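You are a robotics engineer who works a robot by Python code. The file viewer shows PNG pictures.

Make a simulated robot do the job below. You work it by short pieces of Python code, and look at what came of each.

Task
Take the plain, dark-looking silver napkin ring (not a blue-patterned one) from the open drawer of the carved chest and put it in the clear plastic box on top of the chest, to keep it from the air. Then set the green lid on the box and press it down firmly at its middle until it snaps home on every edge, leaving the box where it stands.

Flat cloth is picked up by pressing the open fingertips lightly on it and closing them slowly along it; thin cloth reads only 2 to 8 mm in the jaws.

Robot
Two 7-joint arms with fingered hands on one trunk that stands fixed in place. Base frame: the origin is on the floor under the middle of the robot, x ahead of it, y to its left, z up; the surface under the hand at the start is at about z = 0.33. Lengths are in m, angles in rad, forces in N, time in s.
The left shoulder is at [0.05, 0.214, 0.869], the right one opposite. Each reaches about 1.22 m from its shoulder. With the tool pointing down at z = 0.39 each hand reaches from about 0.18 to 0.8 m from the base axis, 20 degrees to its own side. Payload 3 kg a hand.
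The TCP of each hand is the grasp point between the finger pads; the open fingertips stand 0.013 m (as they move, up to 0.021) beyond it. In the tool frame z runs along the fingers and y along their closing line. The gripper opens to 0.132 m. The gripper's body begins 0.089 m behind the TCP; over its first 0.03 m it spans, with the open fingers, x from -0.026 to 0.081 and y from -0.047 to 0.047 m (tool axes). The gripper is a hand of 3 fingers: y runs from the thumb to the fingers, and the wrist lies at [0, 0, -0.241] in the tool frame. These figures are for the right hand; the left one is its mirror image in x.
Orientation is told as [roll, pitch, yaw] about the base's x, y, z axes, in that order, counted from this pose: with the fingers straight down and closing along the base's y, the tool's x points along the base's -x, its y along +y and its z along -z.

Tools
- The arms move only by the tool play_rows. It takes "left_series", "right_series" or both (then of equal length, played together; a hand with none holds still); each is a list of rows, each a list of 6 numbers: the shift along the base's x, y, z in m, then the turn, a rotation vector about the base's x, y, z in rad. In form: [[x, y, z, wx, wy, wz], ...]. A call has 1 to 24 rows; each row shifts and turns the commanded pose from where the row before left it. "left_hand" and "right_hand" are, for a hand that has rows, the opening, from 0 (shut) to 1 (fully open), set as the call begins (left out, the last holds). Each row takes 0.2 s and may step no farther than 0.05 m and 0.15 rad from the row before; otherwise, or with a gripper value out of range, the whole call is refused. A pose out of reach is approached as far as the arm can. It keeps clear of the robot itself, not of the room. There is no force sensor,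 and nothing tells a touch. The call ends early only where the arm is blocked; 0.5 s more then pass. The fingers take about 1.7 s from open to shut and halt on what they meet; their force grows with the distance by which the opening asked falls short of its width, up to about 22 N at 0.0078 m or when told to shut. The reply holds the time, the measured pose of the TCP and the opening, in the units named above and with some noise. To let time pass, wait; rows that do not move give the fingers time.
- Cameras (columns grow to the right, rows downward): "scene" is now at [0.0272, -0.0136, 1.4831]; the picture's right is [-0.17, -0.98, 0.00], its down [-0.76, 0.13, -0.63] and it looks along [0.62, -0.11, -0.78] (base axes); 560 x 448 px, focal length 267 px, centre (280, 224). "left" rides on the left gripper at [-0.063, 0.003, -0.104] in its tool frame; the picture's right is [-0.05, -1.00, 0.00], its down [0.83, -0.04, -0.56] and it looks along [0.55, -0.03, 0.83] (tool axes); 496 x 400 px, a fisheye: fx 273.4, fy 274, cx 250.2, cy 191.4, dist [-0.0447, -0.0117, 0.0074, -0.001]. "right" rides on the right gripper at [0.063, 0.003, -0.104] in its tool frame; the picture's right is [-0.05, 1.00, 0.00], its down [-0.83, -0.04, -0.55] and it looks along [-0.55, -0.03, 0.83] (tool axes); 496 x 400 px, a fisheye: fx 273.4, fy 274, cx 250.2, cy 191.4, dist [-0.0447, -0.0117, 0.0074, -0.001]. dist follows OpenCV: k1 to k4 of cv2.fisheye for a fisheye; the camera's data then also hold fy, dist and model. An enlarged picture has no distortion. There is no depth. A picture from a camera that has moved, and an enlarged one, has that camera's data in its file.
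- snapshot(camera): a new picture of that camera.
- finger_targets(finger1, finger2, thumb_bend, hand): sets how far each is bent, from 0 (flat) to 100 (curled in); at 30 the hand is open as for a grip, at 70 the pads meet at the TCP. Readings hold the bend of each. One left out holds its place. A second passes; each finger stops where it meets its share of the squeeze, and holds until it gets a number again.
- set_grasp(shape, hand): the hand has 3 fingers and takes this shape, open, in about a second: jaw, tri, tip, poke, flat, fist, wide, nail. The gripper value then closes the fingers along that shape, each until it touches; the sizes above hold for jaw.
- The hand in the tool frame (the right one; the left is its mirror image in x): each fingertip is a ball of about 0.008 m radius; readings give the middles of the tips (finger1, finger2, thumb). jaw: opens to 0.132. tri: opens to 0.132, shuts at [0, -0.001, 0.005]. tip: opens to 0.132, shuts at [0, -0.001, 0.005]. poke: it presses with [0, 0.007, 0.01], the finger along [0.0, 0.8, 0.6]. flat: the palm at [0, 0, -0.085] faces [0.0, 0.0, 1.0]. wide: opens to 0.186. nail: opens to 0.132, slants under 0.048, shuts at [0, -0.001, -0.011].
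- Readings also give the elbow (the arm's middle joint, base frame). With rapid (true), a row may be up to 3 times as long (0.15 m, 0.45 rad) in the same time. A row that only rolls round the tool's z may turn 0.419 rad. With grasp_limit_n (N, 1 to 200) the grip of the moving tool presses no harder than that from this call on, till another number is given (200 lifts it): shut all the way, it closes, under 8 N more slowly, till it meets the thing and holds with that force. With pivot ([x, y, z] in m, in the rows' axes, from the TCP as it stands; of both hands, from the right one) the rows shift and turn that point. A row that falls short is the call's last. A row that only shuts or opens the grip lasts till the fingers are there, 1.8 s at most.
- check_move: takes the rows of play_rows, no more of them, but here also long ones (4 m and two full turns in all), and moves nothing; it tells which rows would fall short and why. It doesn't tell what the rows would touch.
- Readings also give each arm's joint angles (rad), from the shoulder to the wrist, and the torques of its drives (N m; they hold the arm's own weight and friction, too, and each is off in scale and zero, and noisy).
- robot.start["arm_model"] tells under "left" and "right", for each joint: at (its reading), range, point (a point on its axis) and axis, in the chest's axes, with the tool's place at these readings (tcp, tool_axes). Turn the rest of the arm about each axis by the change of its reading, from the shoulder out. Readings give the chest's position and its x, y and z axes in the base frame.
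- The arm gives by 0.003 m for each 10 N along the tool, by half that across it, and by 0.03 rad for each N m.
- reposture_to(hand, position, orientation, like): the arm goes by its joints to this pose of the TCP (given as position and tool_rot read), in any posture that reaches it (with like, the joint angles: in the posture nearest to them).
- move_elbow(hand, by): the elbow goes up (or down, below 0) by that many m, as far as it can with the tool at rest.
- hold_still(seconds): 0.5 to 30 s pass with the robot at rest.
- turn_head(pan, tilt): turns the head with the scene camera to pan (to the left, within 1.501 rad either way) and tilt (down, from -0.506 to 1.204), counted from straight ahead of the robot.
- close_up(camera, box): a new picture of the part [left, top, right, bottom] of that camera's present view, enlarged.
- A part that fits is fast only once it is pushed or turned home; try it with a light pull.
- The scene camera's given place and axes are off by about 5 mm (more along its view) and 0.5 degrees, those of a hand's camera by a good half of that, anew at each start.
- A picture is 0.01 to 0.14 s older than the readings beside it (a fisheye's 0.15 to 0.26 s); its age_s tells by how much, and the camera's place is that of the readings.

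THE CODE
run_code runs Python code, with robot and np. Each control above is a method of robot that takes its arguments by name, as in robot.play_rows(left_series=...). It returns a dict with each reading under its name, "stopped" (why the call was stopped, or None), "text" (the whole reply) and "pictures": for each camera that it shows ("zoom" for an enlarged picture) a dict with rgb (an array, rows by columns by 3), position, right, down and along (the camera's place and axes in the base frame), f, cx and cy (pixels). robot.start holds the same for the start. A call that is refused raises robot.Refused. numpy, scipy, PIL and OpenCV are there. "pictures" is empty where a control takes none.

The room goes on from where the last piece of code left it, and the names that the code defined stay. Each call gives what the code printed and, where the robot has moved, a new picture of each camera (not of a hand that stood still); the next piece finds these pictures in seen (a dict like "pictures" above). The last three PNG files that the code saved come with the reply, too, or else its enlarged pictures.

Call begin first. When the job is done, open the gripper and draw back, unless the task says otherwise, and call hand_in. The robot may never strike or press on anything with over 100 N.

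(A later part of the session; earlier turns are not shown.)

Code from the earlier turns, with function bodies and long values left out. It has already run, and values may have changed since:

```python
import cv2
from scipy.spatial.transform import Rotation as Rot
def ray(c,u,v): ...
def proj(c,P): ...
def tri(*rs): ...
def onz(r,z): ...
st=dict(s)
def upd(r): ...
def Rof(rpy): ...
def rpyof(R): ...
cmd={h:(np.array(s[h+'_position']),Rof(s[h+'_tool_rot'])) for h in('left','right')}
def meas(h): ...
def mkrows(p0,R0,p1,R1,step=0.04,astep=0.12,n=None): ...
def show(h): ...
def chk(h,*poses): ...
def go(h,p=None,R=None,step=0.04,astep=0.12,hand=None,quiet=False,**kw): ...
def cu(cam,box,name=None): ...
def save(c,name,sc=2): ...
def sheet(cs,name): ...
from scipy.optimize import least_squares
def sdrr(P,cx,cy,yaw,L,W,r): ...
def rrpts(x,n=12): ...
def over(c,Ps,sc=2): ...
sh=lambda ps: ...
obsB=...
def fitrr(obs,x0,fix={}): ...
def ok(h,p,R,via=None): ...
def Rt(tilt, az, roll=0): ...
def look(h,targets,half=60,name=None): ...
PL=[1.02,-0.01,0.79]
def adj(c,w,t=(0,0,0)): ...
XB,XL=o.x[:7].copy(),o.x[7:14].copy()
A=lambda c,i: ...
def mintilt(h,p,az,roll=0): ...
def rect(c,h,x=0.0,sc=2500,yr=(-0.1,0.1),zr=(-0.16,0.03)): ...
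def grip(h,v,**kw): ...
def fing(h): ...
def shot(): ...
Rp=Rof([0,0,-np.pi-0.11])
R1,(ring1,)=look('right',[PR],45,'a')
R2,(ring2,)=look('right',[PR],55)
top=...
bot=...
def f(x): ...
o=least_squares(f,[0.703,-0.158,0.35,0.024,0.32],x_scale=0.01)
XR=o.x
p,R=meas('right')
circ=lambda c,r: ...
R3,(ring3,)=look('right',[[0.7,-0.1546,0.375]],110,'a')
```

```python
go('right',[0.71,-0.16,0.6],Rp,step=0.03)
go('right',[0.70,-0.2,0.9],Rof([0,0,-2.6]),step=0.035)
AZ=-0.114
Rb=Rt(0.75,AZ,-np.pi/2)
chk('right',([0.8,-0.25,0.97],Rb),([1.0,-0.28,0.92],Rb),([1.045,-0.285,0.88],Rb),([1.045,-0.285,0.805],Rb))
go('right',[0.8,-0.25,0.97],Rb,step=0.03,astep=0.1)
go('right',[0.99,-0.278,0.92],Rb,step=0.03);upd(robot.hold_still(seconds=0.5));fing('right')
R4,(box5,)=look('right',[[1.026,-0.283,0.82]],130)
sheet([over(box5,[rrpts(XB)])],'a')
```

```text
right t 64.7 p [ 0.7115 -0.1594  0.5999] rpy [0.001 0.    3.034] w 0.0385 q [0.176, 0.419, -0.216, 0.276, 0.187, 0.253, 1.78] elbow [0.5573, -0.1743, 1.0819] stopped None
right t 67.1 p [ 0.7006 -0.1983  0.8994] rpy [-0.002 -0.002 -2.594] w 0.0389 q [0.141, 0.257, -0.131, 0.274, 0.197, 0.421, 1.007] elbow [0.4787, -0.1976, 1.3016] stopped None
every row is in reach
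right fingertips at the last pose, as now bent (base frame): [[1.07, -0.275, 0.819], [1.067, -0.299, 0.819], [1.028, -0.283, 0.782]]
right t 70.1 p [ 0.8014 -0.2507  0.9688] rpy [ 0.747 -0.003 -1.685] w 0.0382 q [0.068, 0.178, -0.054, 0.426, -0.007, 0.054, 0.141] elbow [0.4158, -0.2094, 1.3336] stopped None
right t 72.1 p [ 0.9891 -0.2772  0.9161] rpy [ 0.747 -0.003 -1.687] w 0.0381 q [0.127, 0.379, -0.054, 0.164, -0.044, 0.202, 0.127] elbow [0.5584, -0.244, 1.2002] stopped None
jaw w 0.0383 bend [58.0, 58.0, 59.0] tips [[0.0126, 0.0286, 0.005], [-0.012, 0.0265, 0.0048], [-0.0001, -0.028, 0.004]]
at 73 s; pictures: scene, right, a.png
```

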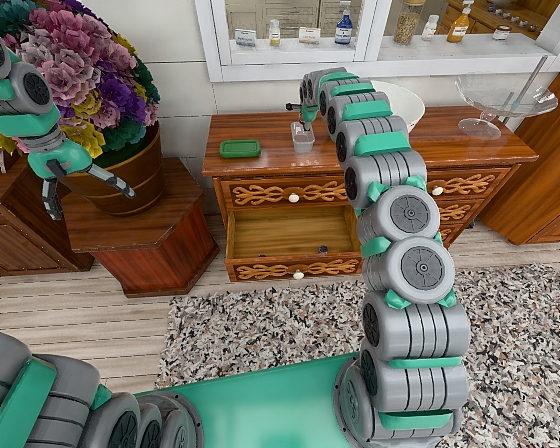

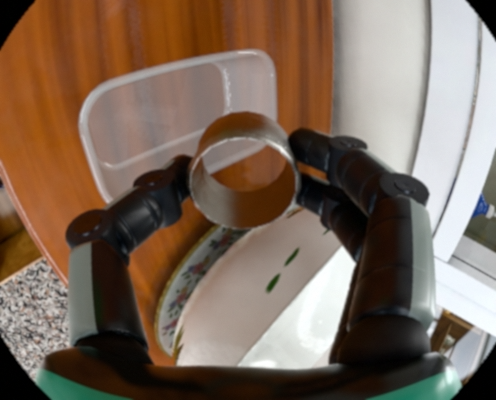

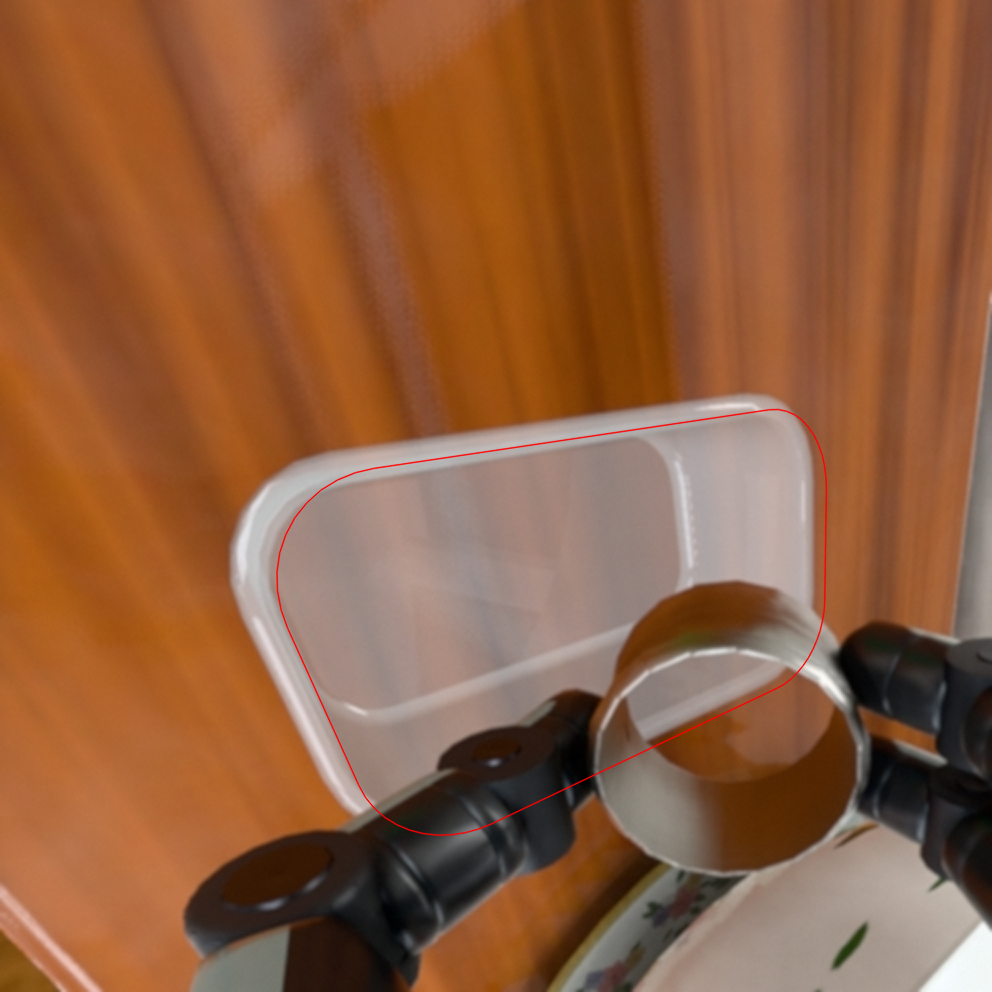

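```python
upd(robot.hold_still(seconds=0.5));fing('right')
ft=cu('right',[150,90,350,290])
def sphere_sil(c,P,r):
    d=P-c['position'];D=np.linalg.norm(d);d/=D;a=np.cross(d,[0.3,0.5,0.8]);a/=np.linalg.norm(a);b=np.cross(d,a)
    return np.array([P+r*(a*np.cos(t)+b*np.sin(t)) for t in np.linspace(0,2*np.pi,40)])
p,R=meas('right');M_ft=(p,R);tips_ft=np.array(st['right_fingertips'])
sheet([over(ft,[sphere_sil(ft,p+R@t,0.008) for t in tips_ft])],'a')
print(R.T@(ft['position']-p),R.T@ft['right'],R.T@ft['down'],R.T@ft['along'],ft['f'])
```

```text
jaw w 0.0383 bend [58.0, 58.0, 59.0] tips [[0.0126, 0.0286, 0.005], [-0.012, 0.0265, 0.0048], [-0.0001, -0.028, 0.004]]
[ 0.0633  0.005  -0.1031] [-0.0516  0.9988  0.0008] [-0.8321 -0.0425 -0.553 ] [-0.5523 -0.0291  0.8332] 606.3
at 73 s; pictures: scene, a.png
```

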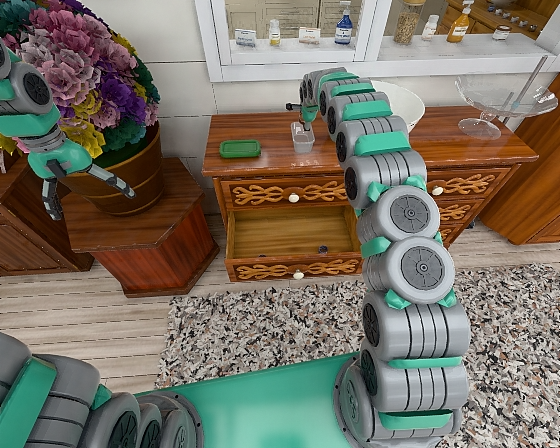

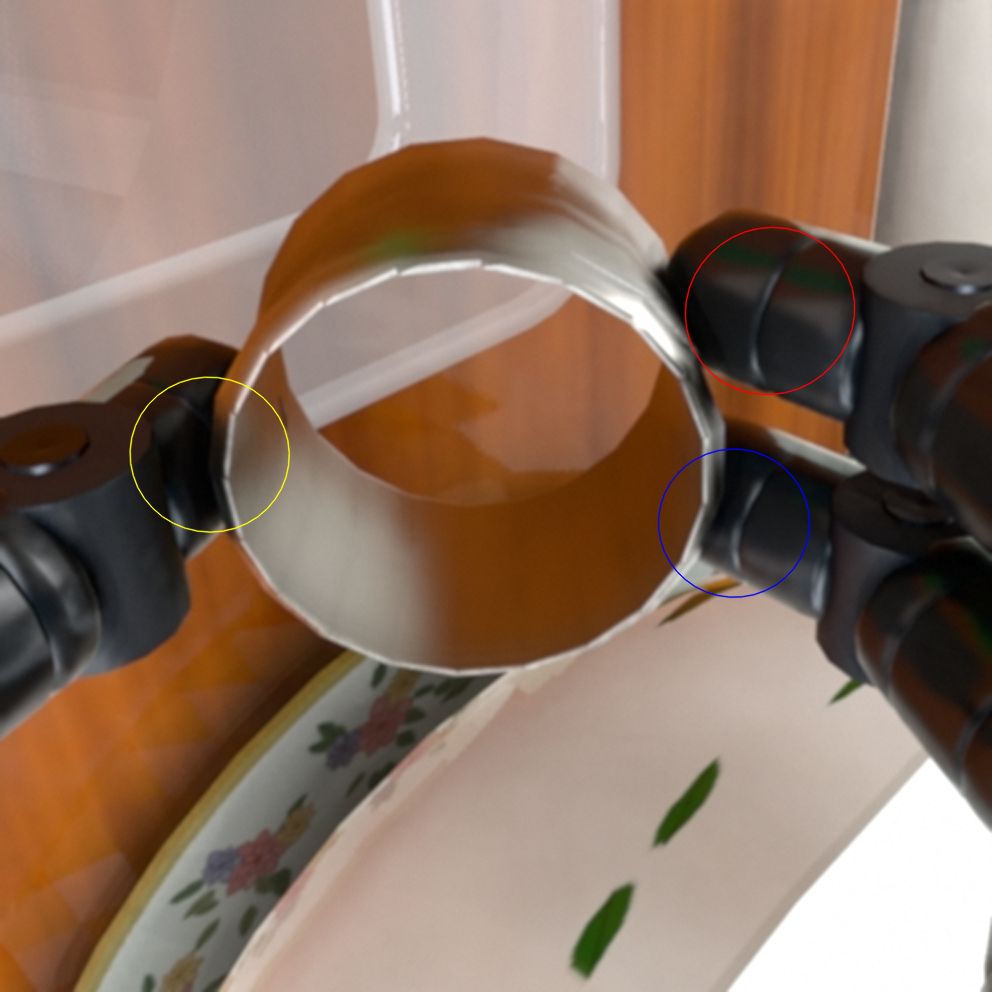

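```python
hf=lambda ps:[(u/2,v/2) for u,v in ps]
o5=(box5,hf([(230,560),(240,515),(270,478),(315,455),(450,436),(600,414),(745,393),(785,400),(808,430),(816,470),(816,560),(240,615),(285,710),(330,795)]))
print(fitrr([o5],XB,{3:XB[3],4:XB[4]}))
go('right',[0.97,-0.33,0.95],Rb,step=0.03);upd(robot.hold_still(seconds=0.7))
R5,(box6,)=look('right',[[1.026,-0.283,0.82]],110)
sheet([over(box6,[rrpts(XB)])],'a')
```

```text
(array([ 1.0196, -0.2772, -0.1042,  0.1684,  0.0925,  0.0267,  0.8333]), np.float64(0.00024681180042011863), np.float64(0.00010448660759191332))
right t 74.1 p [ 0.969  -0.3297  0.9476] rpy [ 0.752  0.    -1.687] w 0.0383 q [0.15, 0.349, -0.016, 0.187, 0.031, 0.199, -0.024] elbow [0.5378, -0.2787, 1.231] stopped None
at 75 s; pictures: scene, right, a.png
```

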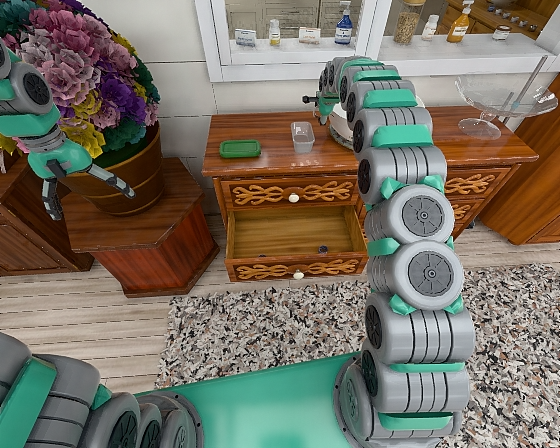

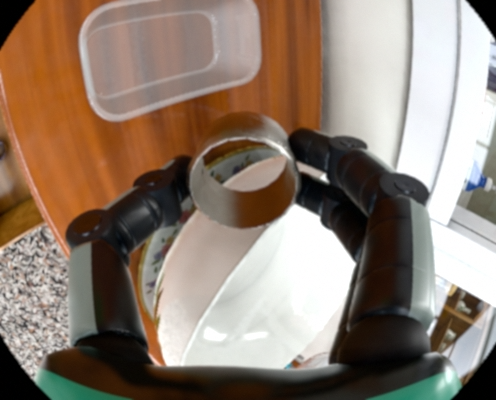

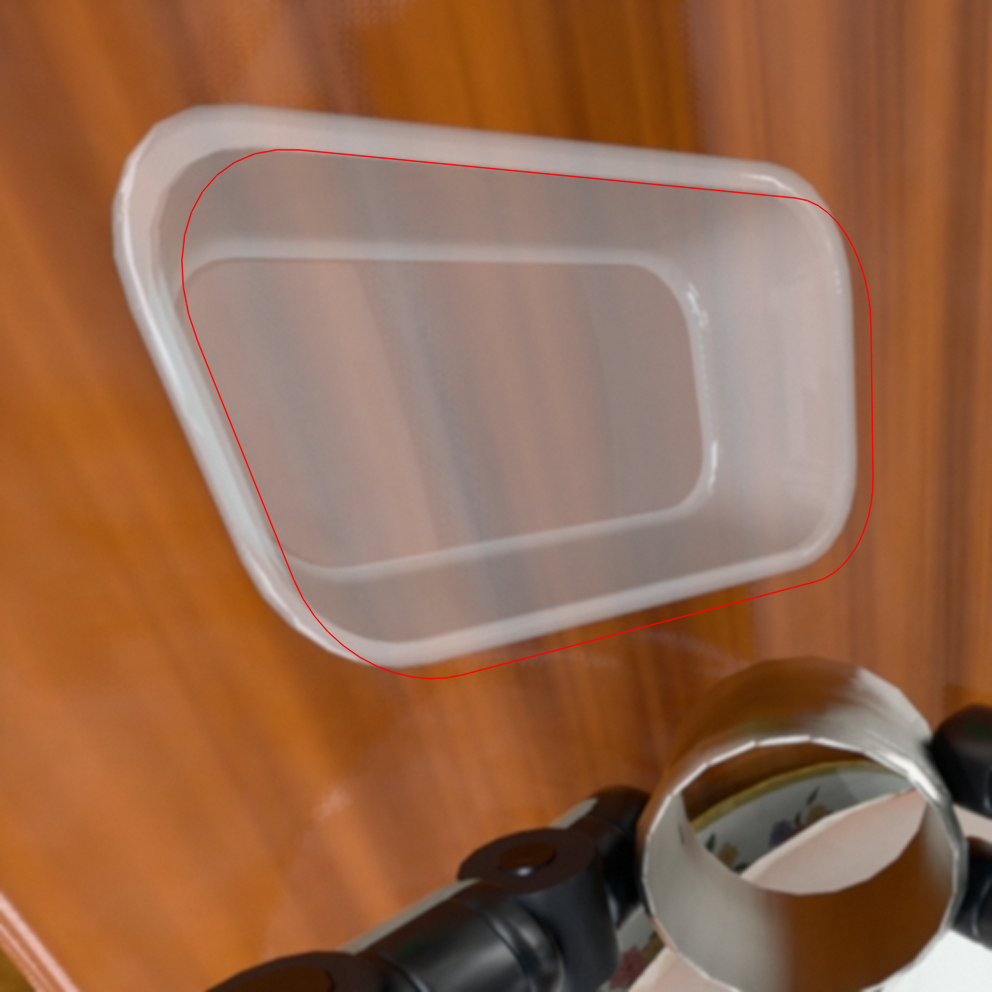

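```python
o6=(box6,hf([(113,220),(122,170),(150,128),(195,107),(250,105),(400,120),(600,143),(770,162),(810,185),(840,232),(852,290),(856,480),(845,535),(815,567),(700,597),(550,632),(410,667),(350,660),(290,625),(245,565),(175,410),(122,280)]))
x6=fitrr([o6],XB,{3:XB[3],4:XB[4]});print(x6)
print(fitrr([o5,o6],XB))
# floor inner outline
of=[(box6,hf([(230,260),(400,261),(630,265),(665,280),(688,325),(702,450),(697,490),(675,508),(520,537),(345,566),(185,290)])),(box5,hf([(640,436),(668,460),(678,520),(678,585),(620,627),(380,708),(335,700),(305,660)]))]
print(fitrr(of,x6[0]+[0,0,0,-.025,-.025,-.008,-.055],{0:1.0196,1:-0.2765}))
BC=np.array([1.021,-0.279]);AZ=-0.108
ea=np.array([np.cos(AZ),np.sin(AZ),0]);eb=np.array([-np.sin(AZ),np.cos(AZ),0])
def B(a,b,z): return np.r_[BC,z]+a*ea+b*eb
Rb=Rt(0.75,AZ,-np.pi/2)
go('right',B(0.022,0,0.89),Rb,step=0.02);upd(robot.hold_still(seconds=0.7))
R6,(box7,)=look('right',[[1.026,-0.283,0.82]],140)
sheet([over(box7,[rrpts(x6[0])])],'a')
```

```text
(array([ 1.0189, -0.2769, -0.1139,  0.1684,  0.0925,  0.0265,  0.833 ]), np.float64(0.0011285583140711042), np.float64(0.0005109250635932374))
(array([ 1.0178, -0.2767, -0.1095,  0.1657,  0.0921,  0.0263,  0.8356]), np.float64(0.0011596910089490195), np.float64(0.0005016389886521222))
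(array([ 1.0196, -0.2765, -0.11  ,  0.1388,  0.0658,  0.0174,  0.7729]), np.float64(0.0013336477808115303), np.float64(0.0005150341474736635))
right t 76.5 p [ 1.0431 -0.2802  0.8906] rpy [ 0.748 -0.002 -1.677] w 0.0383 q [0.108, 0.485, -0.037, 0.009, -0.054, 0.3, 0.091] elbow [0.5997, -0.2476, 1.1092] stopped None
at 77 s; pictures: scene, right, a.png
```

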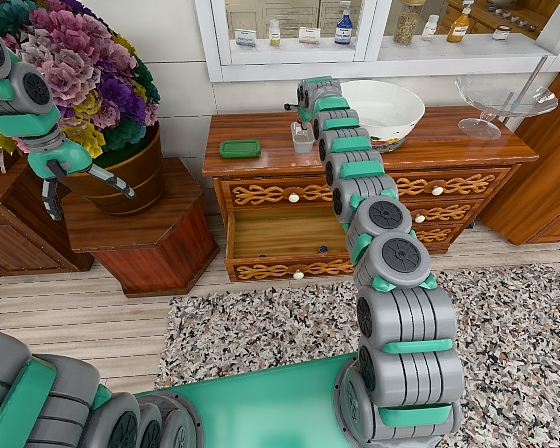

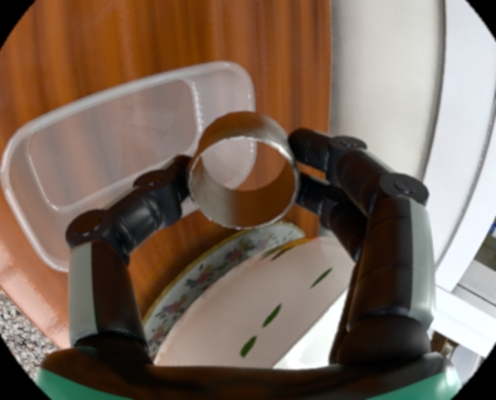

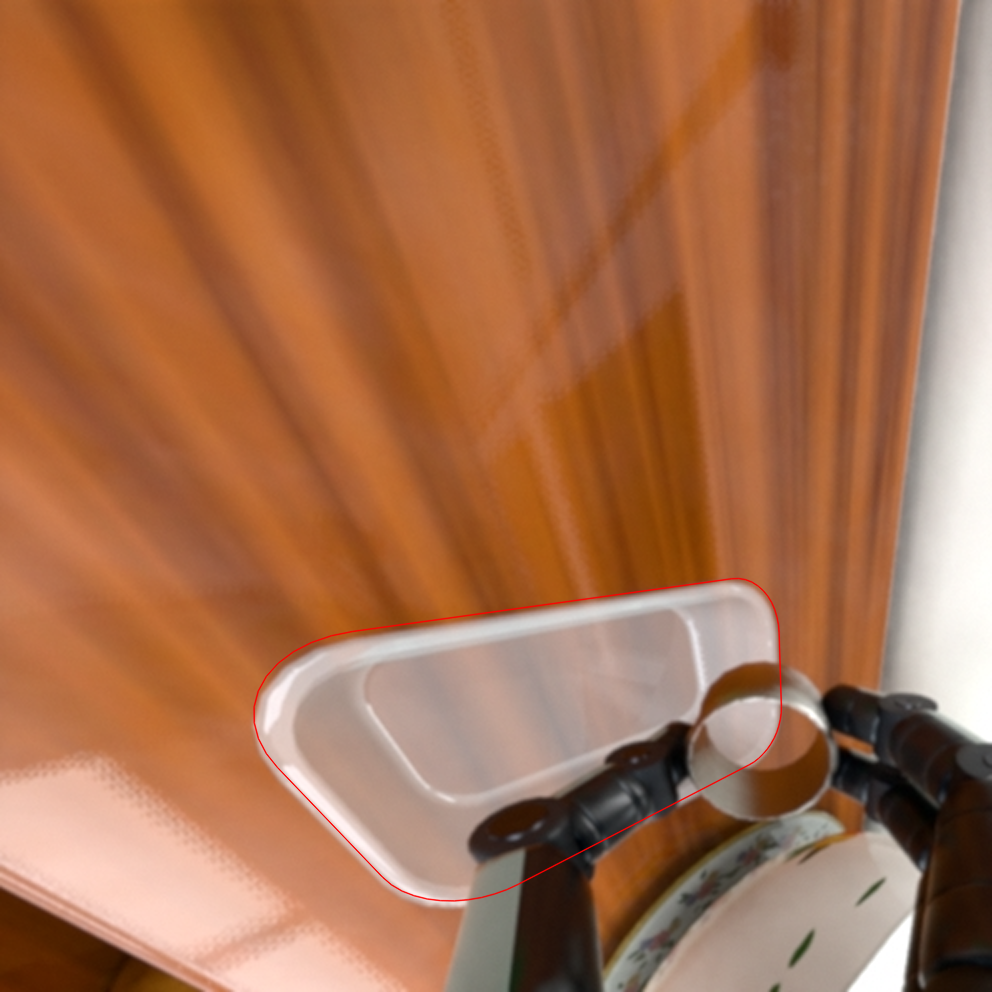

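```python
go('right',B(0.025,0,0.845),Rb,step=0.012);upd(robot.hold_still(seconds=0.5))
z1=cu('scene',[275,105,335,160])
go('right',B(0.025,0,0.811),Rb,step=0.007);upd(robot.hold_still(seconds=0.5));fing('right')
z2=cu('scene',[275,105,335,160])
sheet([over(z,[rrpts(fitrr(obsB[2:],XB,{6:0.833})[0])],1) for z in(z1,z2)],'a')
```

```text
right t 78.5 p [ 1.0442 -0.2818  0.8433] rpy [ 0.751 -0.002 -1.678] w 0.0378 q [0.106, 0.501, -0.033, 0.021, -0.061, 0.269, 0.094] elbow [0.6049, -0.2486, 1.0816] stopped None
right t 80.5 p [ 1.0438 -0.28    0.8142] rpy [ 0.753 -0.001 -1.678] w 0.0378 q [0.103, 0.511, -0.031, 0.026, -0.065, 0.251, 0.098] elbow [0.6046, -0.2503, 1.064] stopped None
jaw w 0.0385 bend [58.0, 59.0, 59.0] tips [[0.0126, 0.0286, 0.005], [-0.0126, 0.0271, 0.0051], [-0.0005, -0.0257, 0.0041]]
at 81 s; pictures: scene, right, a.png
```

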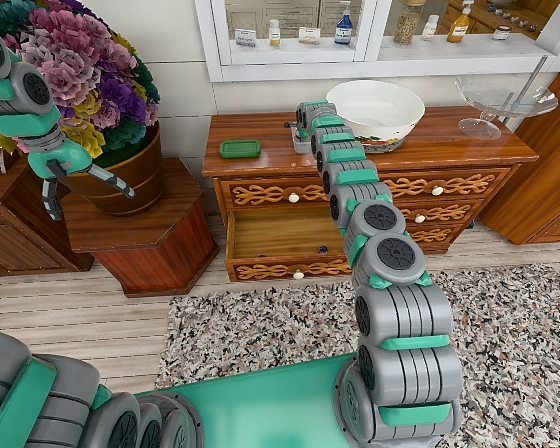

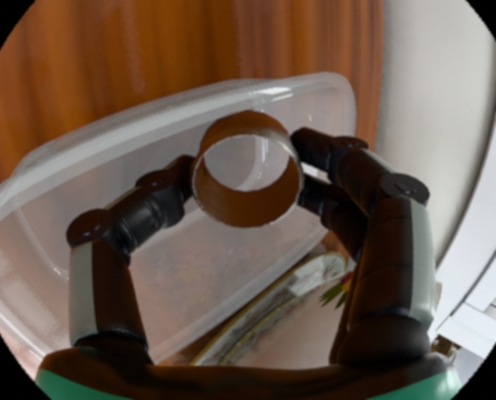

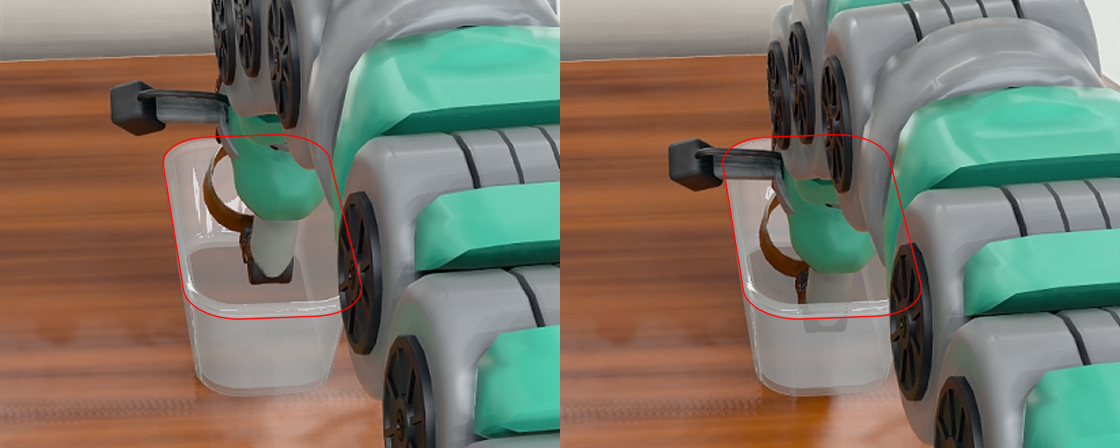

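```python
go('right',B(0.025,0,0.8165),Rb,step=0.007);fing('right')
r=grip('right',0.42);upd(robot.hold_still(seconds=1));fing('right');show('right')
z2=cu('scene',[275,105,335,160])
sheet([over(z2,[rrpts(fitrr(obsB[2:],XB,{6:0.833})[0])],1)],'a')
```

```text
right t 81.6 p [ 1.0435 -0.2814  0.8156] rpy [ 0.749 -0.002 -1.677] w 0.0385 q [0.103, 0.511, -0.031, 0.023, -0.065, 0.255, 0.098] elbow [0.6068, -0.2488, 1.0635] stopped None
jaw w 0.0385 bend [58.0, 59.0, 59.0] tips [[0.0126, 0.0286, 0.005], [-0.0126, 0.0271, 0.0051], [0.0003, -0.0271, 0.0042]]
jaw w 0.0551 bend [53.0, 54.0, 53.0] tips [[0.0117, 0.0357, 0.0049], [-0.012, 0.0342, 0.0051], [-0.0001, -0.036, 0.0045]]
right t 84.3 p [ 1.0443 -0.2818  0.8204] rpy [ 0.752 -0.001 -1.678] w 0.0551 q [0.103, 0.511, -0.031, 0.021, -0.065, 0.258, 0.096] elbow [0.6046, -0.2488, 1.0651] stopped None
at 84 s; pictures: scene, right, a.png
```

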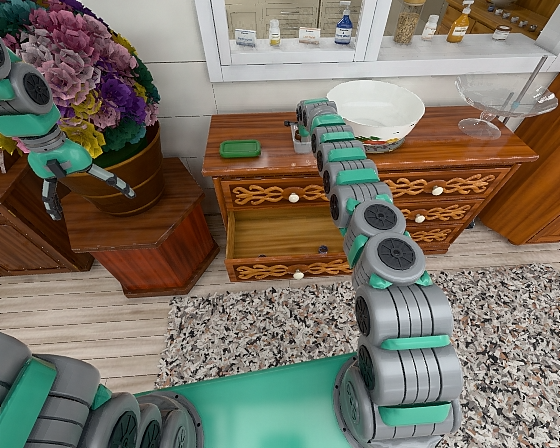

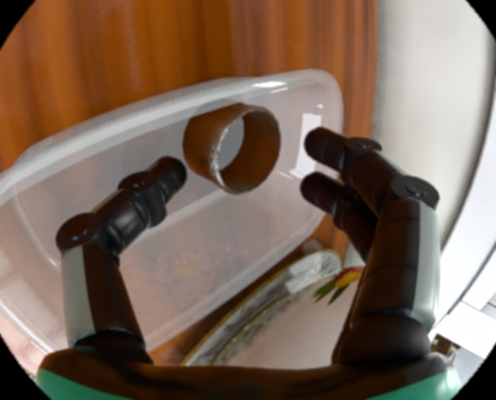

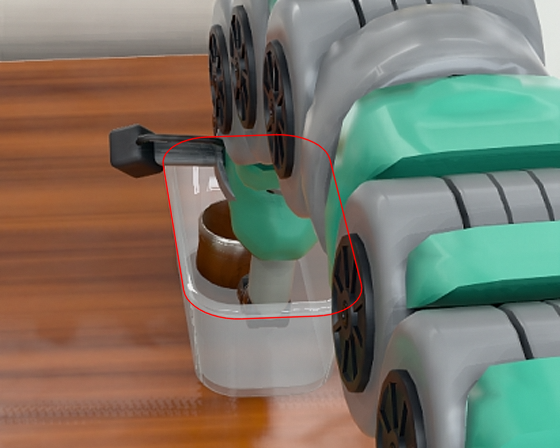

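```python
go('right',B(0.022,0,0.85),Rb,step=0.008)
go('right',B(0.01,0,0.92),Rb,step=0.02)
z2=cu('scene',[275,105,335,160])
Rl=Rt(0.8,-0.1,np.pi)
chk('right',([0.9,-0.2,0.97],Rt(0.8,-0.1,-2.4)),([0.93,-0.02,0.92],Rl),([1.014,-0.01,0.83],Rl),([1.014,-0.01,0.79],Rl))
go('right',[0.9,-0.2,0.97],Rt(0.8,-0.1,-2.4),hand=1.0)
go('right',[0.95,-0.02,0.92],Rl);upd(robot.hold_still(seconds=0.7))
R7,(lid7,)=look('right',[PL],110)
sheet([over(z2,[rrpts(fitrr(obsB[2:],XB,{6:0.833})[0])],1),over(lid7,[rrpts(XL)])],'a')
```

```text
right t 85.7 p [ 1.0418 -0.2809  0.8473] rpy [ 0.749 -0.004 -1.677] w 0.056 q [0.105, 0.494, -0.031, 0.03, -0.058, 0.265, 0.091] elbow [0.5986, -0.2488, 1.089] stopped None
right t 86.9 p [ 1.0301 -0.282   0.9184] rpy [ 0.749 -0.004 -1.677] w 0.0553 q [0.105, 0.447, -0.033, 0.051, -0.045, 0.283, 0.087] elbow [0.5885, -0.2472, 1.1485] stopped None
every row is in reach
right fingertips at the last pose, as now bent (base frame): [[1.021, -0.047, 0.794], [1.005, -0.044, 0.777], [1.02, 0.027, 0.786]]
right t 88.7 p [ 0.8982 -0.201   0.9677] rpy [ 0.609  0.56  -2.316] w 0.1309 q [0.059, 0.253, -0.103, 0.323, -0.08, 0.099, 1.14] elbow [0.4784, -0.1792, 1.2899] stopped None
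right t 90.7 p [ 0.9481 -0.0197  0.9191] rpy [0.003 0.801 3.041] w 0.1309 q [0.229, 0.375, -0.38, 0.127, -0.255, 0.251, 2.386] elbow [0.5224, -0.085, 1.1809] stopped None
at 91 s; pictures: scene, right, a.png
```

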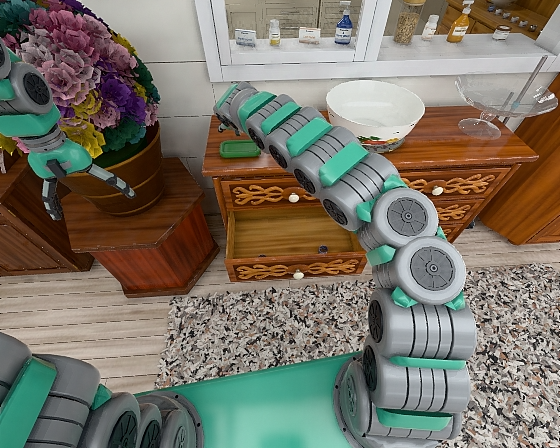

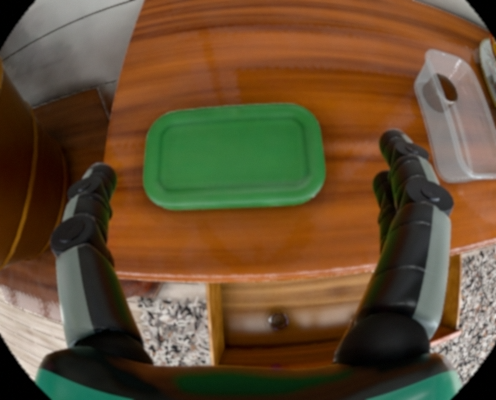

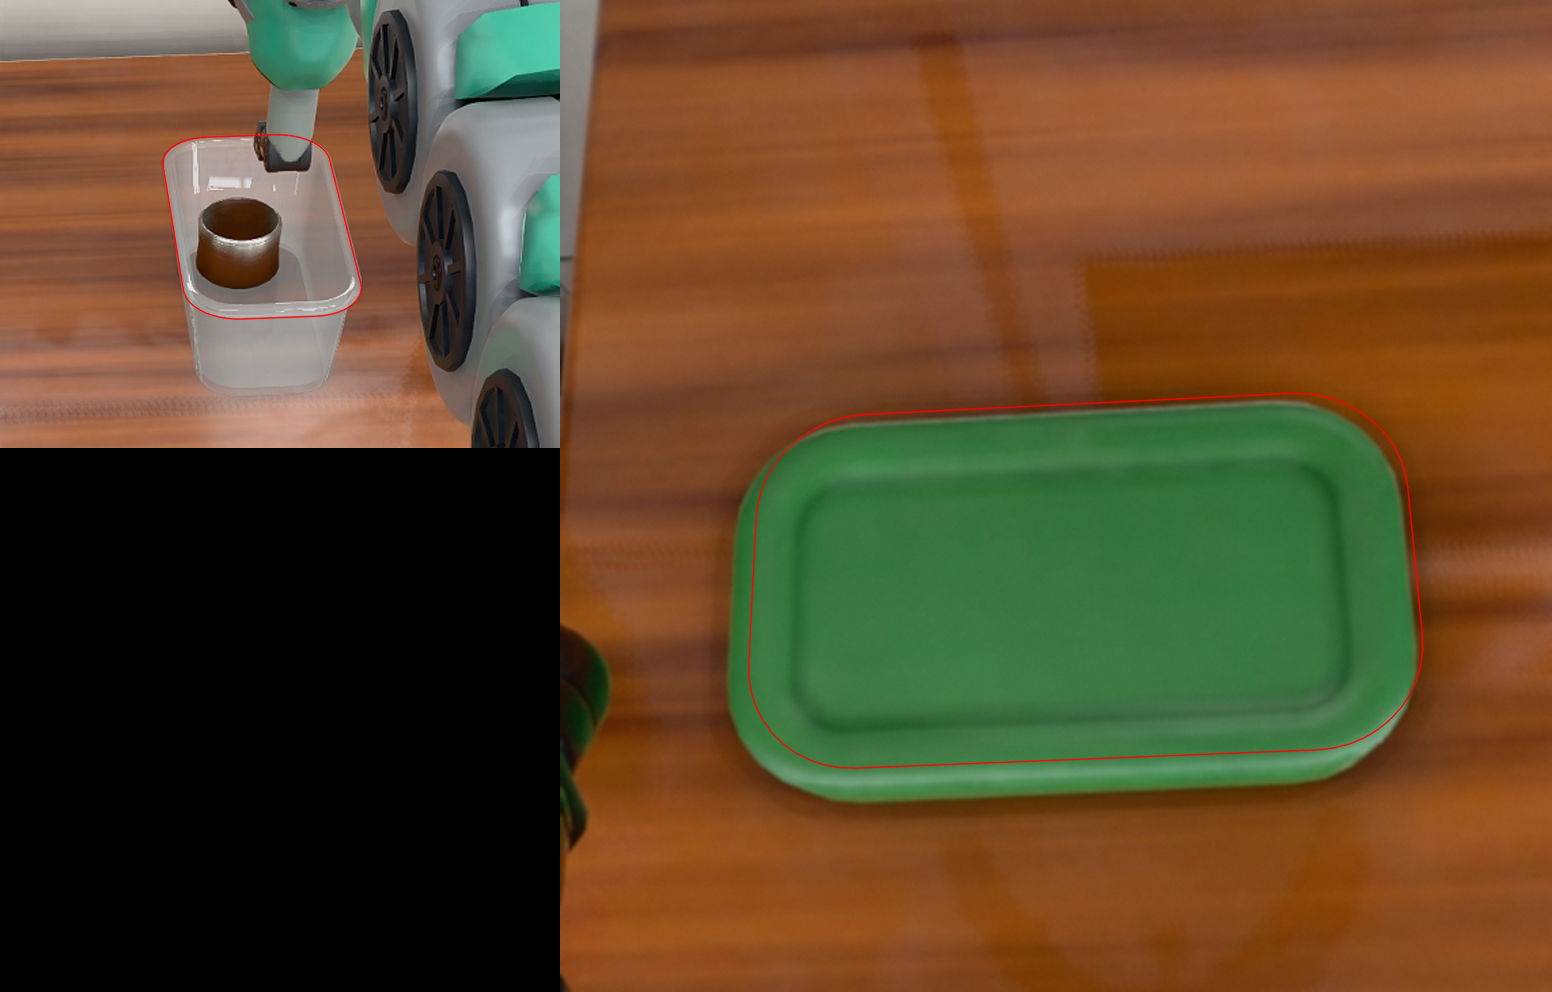

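```python
def greenpts(c,n=60):
    im=c['rgb'].astype(int);m=((im[...,1]-im[...,0])>15)&((im[...,1]-im[...,2])>10)
    m=cv2.morphologyEx(m.astype('u1'),cv2.MORPH_OPEN,np.ones((3,3)))
    cs,_=cv2.findContours(m,cv2.RETR_EXTERNAL,cv2.CHAIN_APPROX_NONE);cc=max(cs,key=cv2.contourArea)[:,0]+0.5
    return cc[::max(1,len(cc)//n)]
o7=(lid7,hf([(u-560,v) for u,v in[(738,520),(760,470),(800,438),(850,423),(1050,411),(1280,401),(1340,416),(1385,458),(1402,520),(1416,660),(1400,720),(1360,755),(1310,767),(1060,777),(860,784),(790,770),(745,730),(730,680),(732,600)]]))
x7=fitrr([o7],XL,{3:XL[3],4:XL[4]});print(x7)
print(fitrr([o7],XL,{6:0.80}))
for p in[(150,281),(250,281),(340,274)]:print('edge',onz(ray(R7,*p),0.777))
for p in([0.99,-0.05,0.79],[0.99,-0.1,0.79]):
  for tilt in(0.8,0.95):
    for az in np.arange(0.6,1.5,0.1):
        o,t=ok('right',p,Rt(tilt,az,np.pi),[([1.014,-0.01,0.79],Rt(tilt,-0.1,np.pi))])
        if not o:break
    print(p,tilt,'fails at',round(az,2),t)
for p,tilt in(([0.96,-0.08,0.79],0.55),([0.96,-0.08,0.79],0.7)):
    for az in np.arange(-0.2,-1.2,-0.1):
        o,t=ok('right',p,Rt(tilt,az,np.pi))
        if not o:break
    print(p,tilt,'fails at',round(az,2),t)
```

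```text
(array([ 1.0097, -0.0058,  1.4622,  0.1728,  0.0978,  0.0302,  0.8012]), np.float64(0.0009143421531404988), np.float64(0.0004344589945845105))
(array([ 1.0102, -0.0058,  1.4623,  0.1735,  0.0986,  0.0304,  0.8   ]), np.float64(0.0009549440744427776), np.float64(0.00043643878775855276))
edge [0.8978 0.0954 0.777 ]
edge [ 0.8892 -0.0057  0.777 ]
edge [ 0.8809 -0.0932  0.777 ]
[0.99, -0.05, 0.79] 0.8 fails at 1.0 right hand would fall short: row 2 (row 2: the arm can't take that pose from this posture; short by 0.004 m and 0.105 rad; no clear posture reaches the last pose from here; it does with the tool turned by [0.227, -0.14, 0.0] rad about the base axes)
[0.99, -0.05, 0.79] 0.95 fails at 1.1 right hand would fall short: row 2 (row 2: the arm can't take that pose from this posture; short by 0.004 m and 0.122 rad; no clear posture reaches the last pose from here; it does with the tool turned by [0.122, -0.175, -0.157] rad about the base axes)
[0.99, -0.1, 0.79] 0.8 fails at 1.0 right hand would fall short: row 2 (row 2: the arm can't take that pose from this posture; short by 0.009 m and 0.105 rad; no clear posture reaches the last pose from here; it does with the tool turned by [0.087, -0.209, -0.14] rad about the base axes)
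[0.99, -0.1, 0.79] 0.95 fails at 1.1 right hand would fall short: row 2 (row 2: the arm can't take that pose from this posture; short by 0.01 m and 0.14 rad; no clear posture reaches the last pose from here; it does with the tool turned by [0.122, -0.175, -0.157] rad about the base axes)
[0.96, -0.08, 0.79] 0.55 fails at -0.6 right hand would fall short: row 1 (row 1: the arm can't take that pose from this posture; short by 0.004 m and 0.017 rad; no clear posture reaches the last pose from here; it does with the tool turned by [0.192, -0.122, 0.14] rad about the base axes)
[0.96, -0.08, 0.79] 0.7 fails at -0.8 right hand would fall short: row 1 (row 1: the arm can't take that pose from this posture; short by 0.014 m and 0.07 rad; no clear posture reaches the last pose from here; it does with the tool turned by [0.14, -0.14, 0.175] rad about the base axes)
at 91 s; pictures: scene
```

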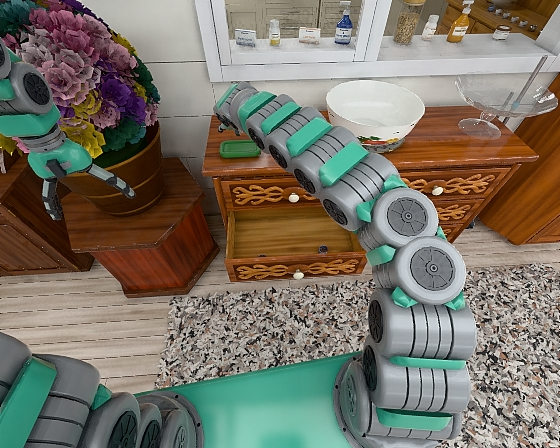

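```python
upd(robot.set_grasp(shape='wide',hand='right'));grip('right',1.0);upd(robot.hold_still(seconds=1));fing('right')
def Rg(tilt,az,bank=0): return Rot.from_euler('z',az).as_matrix()@Rot.from_euler('x',bank).as_matrix()@Rt(tilt,0,np.pi)
def tipsW(h='right',pose=None):
    p,R=pose or meas(h);return np.array([p+R@np.array(t) for t in st[h+'_fingertips']])
Rw=Rg(0.8,-0.108,-0.03)
T=tipsW(pose=(np.zeros(3),Rw));print(T)
mid=(T[1]+T[2])/2
Pw=np.array([1.006,-0.008,0.7905])-mid;print(Pw)
chk('right',(Pw+[0,0,0.04],Rw),(Pw,Rw))
go('right',Pw+[0,0,0.03],Rw,step=0.02);upd(robot.hold_still(seconds=0.7));print(tipsW())
R8,(lid8,)=look('right',[PL],195)
z2=cu('scene',[195,115,285,180])
sheet([over(lid8,[rrpts(x7[0])]),z2],'a')
```

```text
wide w 0.1856 bend [3.0, 2.0, 0.0] tips [[0.0122, 0.102, -0.0119], [-0.0117, 0.1018, -0.0138], [0.0, -0.1021, -0.0161]]
[[-0.011  -0.1008  0.0201]
 [-0.0289 -0.0992  0.0043]
 [-0.0004  0.103   0.0081]]
[ 1.0207 -0.0099  0.7843]
every row is in reach
right fingertips at the last pose, as now bent (base frame): [[1.008, -0.111, 0.803], [0.991, -0.11, 0.787], [1.019, 0.093, 0.791]]
right t 95.6 p [ 1.0197 -0.0104  0.8128] rpy [0.049 0.796 3.07 ] w 0.1856 q [0.002, 0.564, -0.216, -0.049, -0.522, 0.332, 2.208] elbow [0.5819, -0.072, 1.018] stopped None
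[[ 1.0091 -0.1112  0.8336]
 [ 0.9911 -0.1096  0.8178]
 [ 1.0191  0.0927  0.8208]]
at 96 s; pictures: scene, right, a.png
```

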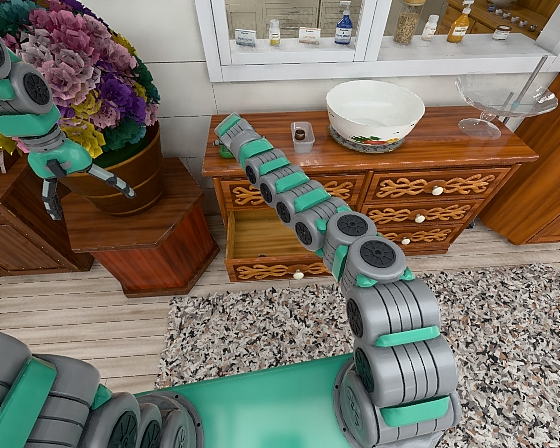

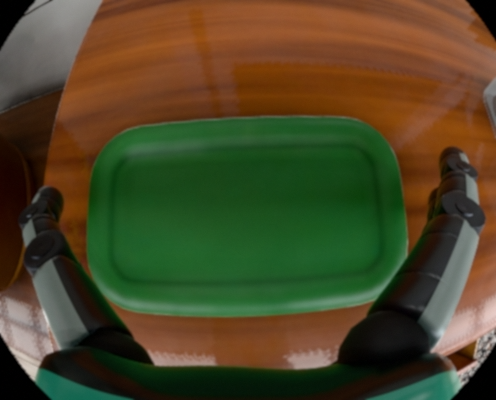

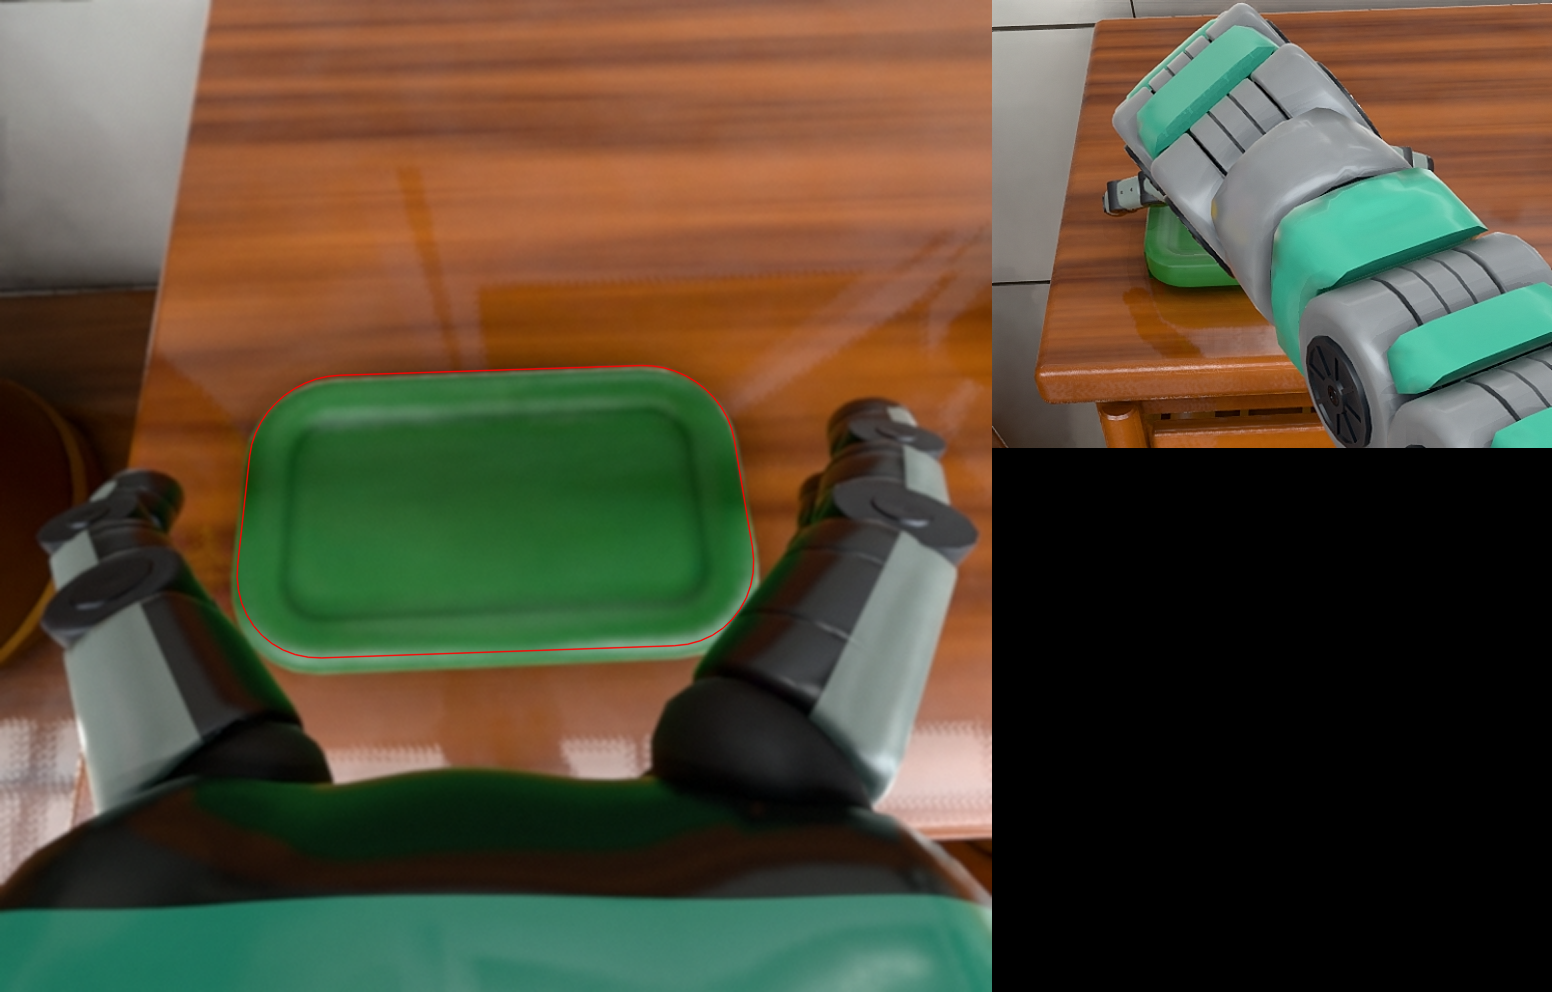

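```python
Pw2=np.array([1.018,-0.0095,0.788])
go('right',Pw2,Rw,step=0.007);upd(robot.hold_still(seconds=0.5));print(tipsW())
grip('right',0.8,grasp_limit_n=8);upd(robot.hold_still(seconds=1));fing('right');print(tipsW());show('right')
R8,(lid8,)=look('right',[PL],195)
sheet([over(lid8,[rrpts(x7[0])])],'a')
```

```text
right t 97.5 p [ 1.0165 -0.0109  0.7916] rpy [0.068 0.795 3.087] w 0.1857 q [-0.033, 0.546, -0.192, -0.005, -0.543, 0.295, 2.269] elbow [0.5835, -0.067, 1.0272] stopped None
[[ 1.0059 -0.1116  0.813 ]
 [ 0.9883 -0.1114  0.7969]
 [ 1.0156  0.0921  0.7981]]
wide w 0.1799 bend [13.0, 0.0, 0.0] tips [[0.0119, 0.092, -0.0059], [-0.0115, 0.1037, -0.0136], [-0.0002, -0.101, -0.0144]]
[[ 1.0092 -0.1012  0.8062]
 [ 0.9862 -0.111   0.7954]
 [ 1.0148  0.092   0.7968]]
right t 99.7 p [ 1.0146 -0.0098  0.7904] rpy [0.05  0.794 3.073] w 0.1799 q [-0.028, 0.545, -0.195, -0.002, -0.541, 0.291, 2.281] elbow [0.5796, -0.0714, 1.0289] stopped None
at 100 s; pictures: scene, right, a.png
```

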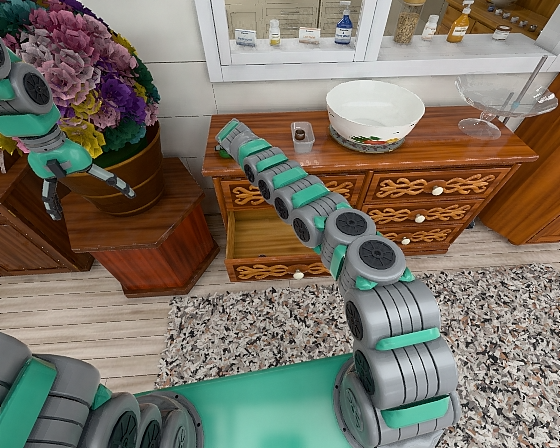

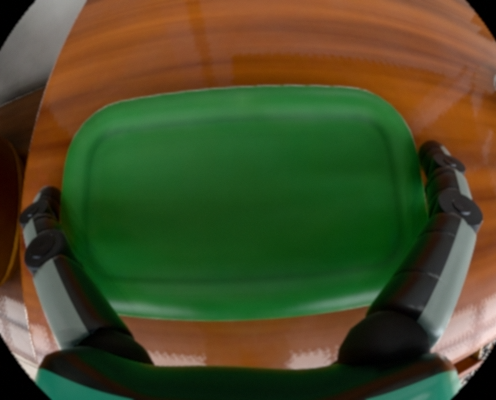

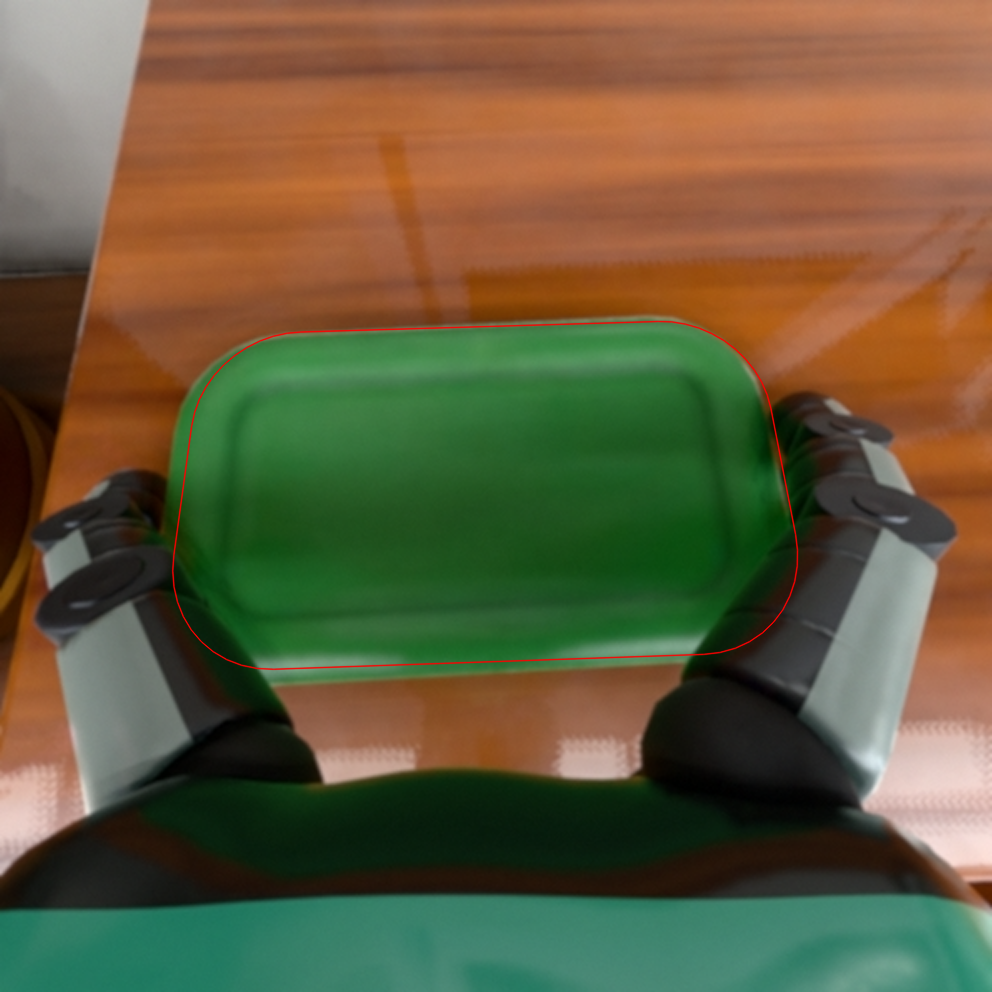

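```python
def path(h,poses,hand=None,**kw):
    p0,R0=cmd[h];rows=[]
    for p,R in poses:
        rows+=mkrows(p0,R0,p,R,n=1);p0,R0=np.array(p),R
    for i in range(0,len(rows),24):
        a={h+'_series':rows[i:i+24]};a.update(kw)
        if hand is not None:a[h+'_hand']=hand
        r=upd(robot.play_rows(**a))
        if r['stopped'] or 'out of reach' in r['text']:
            print('STOPPED',r['text']);cmd[h]=meas(h);return r
    cmd[h]=(p0,R0);show(h);return r
def swing(c0,c1,ang,n,dz=0):
    p0,R0=cmd['right'];c0=np.r_[c0,0];c1=np.r_[c1,dz];out=[]
    for k in range(1,n+1):
        M=Rot.from_euler('z',ang*k/n).as_matrix();out.append((c0+(c1-c0)*k/n+M@(p0-c0),M@R0))
    return out
ps=swing([1.008,-0.007],[0.993,-0.045],0.5,12,0.001)
path('right',ps);upd(robot.hold_still(seconds=0.5));fing('right');print(tipsW())
```

```text
right t 102.5 p [ 1.002  -0.041   0.7885] rpy [ 0.038  0.792 -2.728] w 0.1789 q [0.408, 0.534, -0.365, 0.016, 0.019, 0.229, 1.477] elbow [0.5779, -0.1913, 1.0361] stopped None
wide w 0.1789 bend [15.0, 3.0, 0.0] tips [[0.0124, 0.0894, -0.0048], [-0.0122, 0.1016, -0.0122], [-0.0009, -0.1, -0.0148]]
[[ 1.0405 -0.1215  0.8033]
 [ 1.0244 -0.1417  0.7913]
 [ 0.9538  0.0475  0.7954]]
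at 103 s; pictures: scene, right
```

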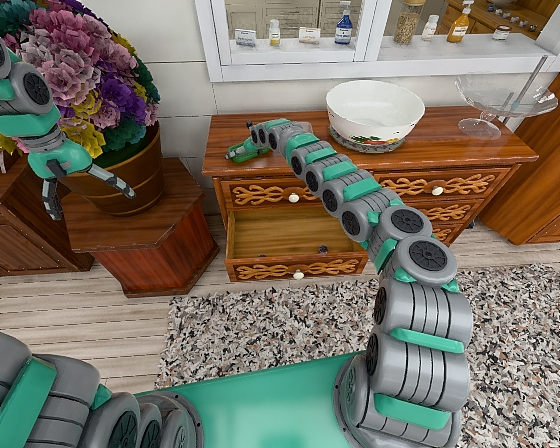

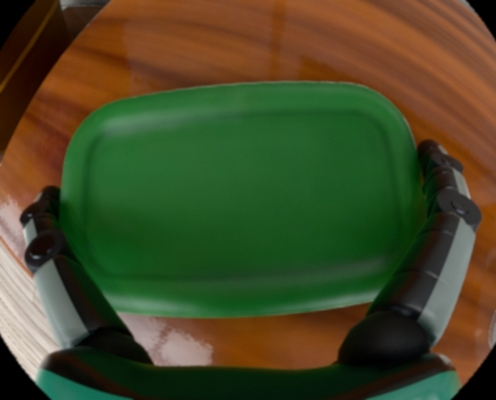

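```python
for ang in(0.65,0.6,0.55,0.5,0.45):
    ps=swing([0.993,-0.045],[0.982,-0.065],ang,14,0.001)
    o,t=ok('right',*ps[-1],ps[:-1]);print(ang,t)
    if o:break
ang-=0.03
ps=swing([0.993,-0.045],[0.982,-0.065],ang,14,0.001)
path('right',ps);upd(robot.hold_still(seconds=0.5));fing('right');print(tipsW())
```

```text
0.65 every row is in reach
right t 106.1 p [ 0.9873 -0.056   0.7916] rpy [ 0.034  0.797 -2.182] w 0.1772 q [0.003, 0.579, 0.024, -0.066, 0.684, 0.407, 0.483] elbow [0.6128, -0.2287, 1.0015] stopped None
wide w 0.1772 bend [16.0, 3.0, 0.0] tips [[0.0123, 0.0891, -0.0036], [-0.012, 0.1011, -0.0122], [-0.0002, -0.0991, -0.0132]]
[[ 1.0623 -0.1039  0.8053]
 [ 1.0585 -0.1298  0.7941]
 [ 0.9019 -0.0046  0.7983]]
at 107 s; pictures: scene, right
```

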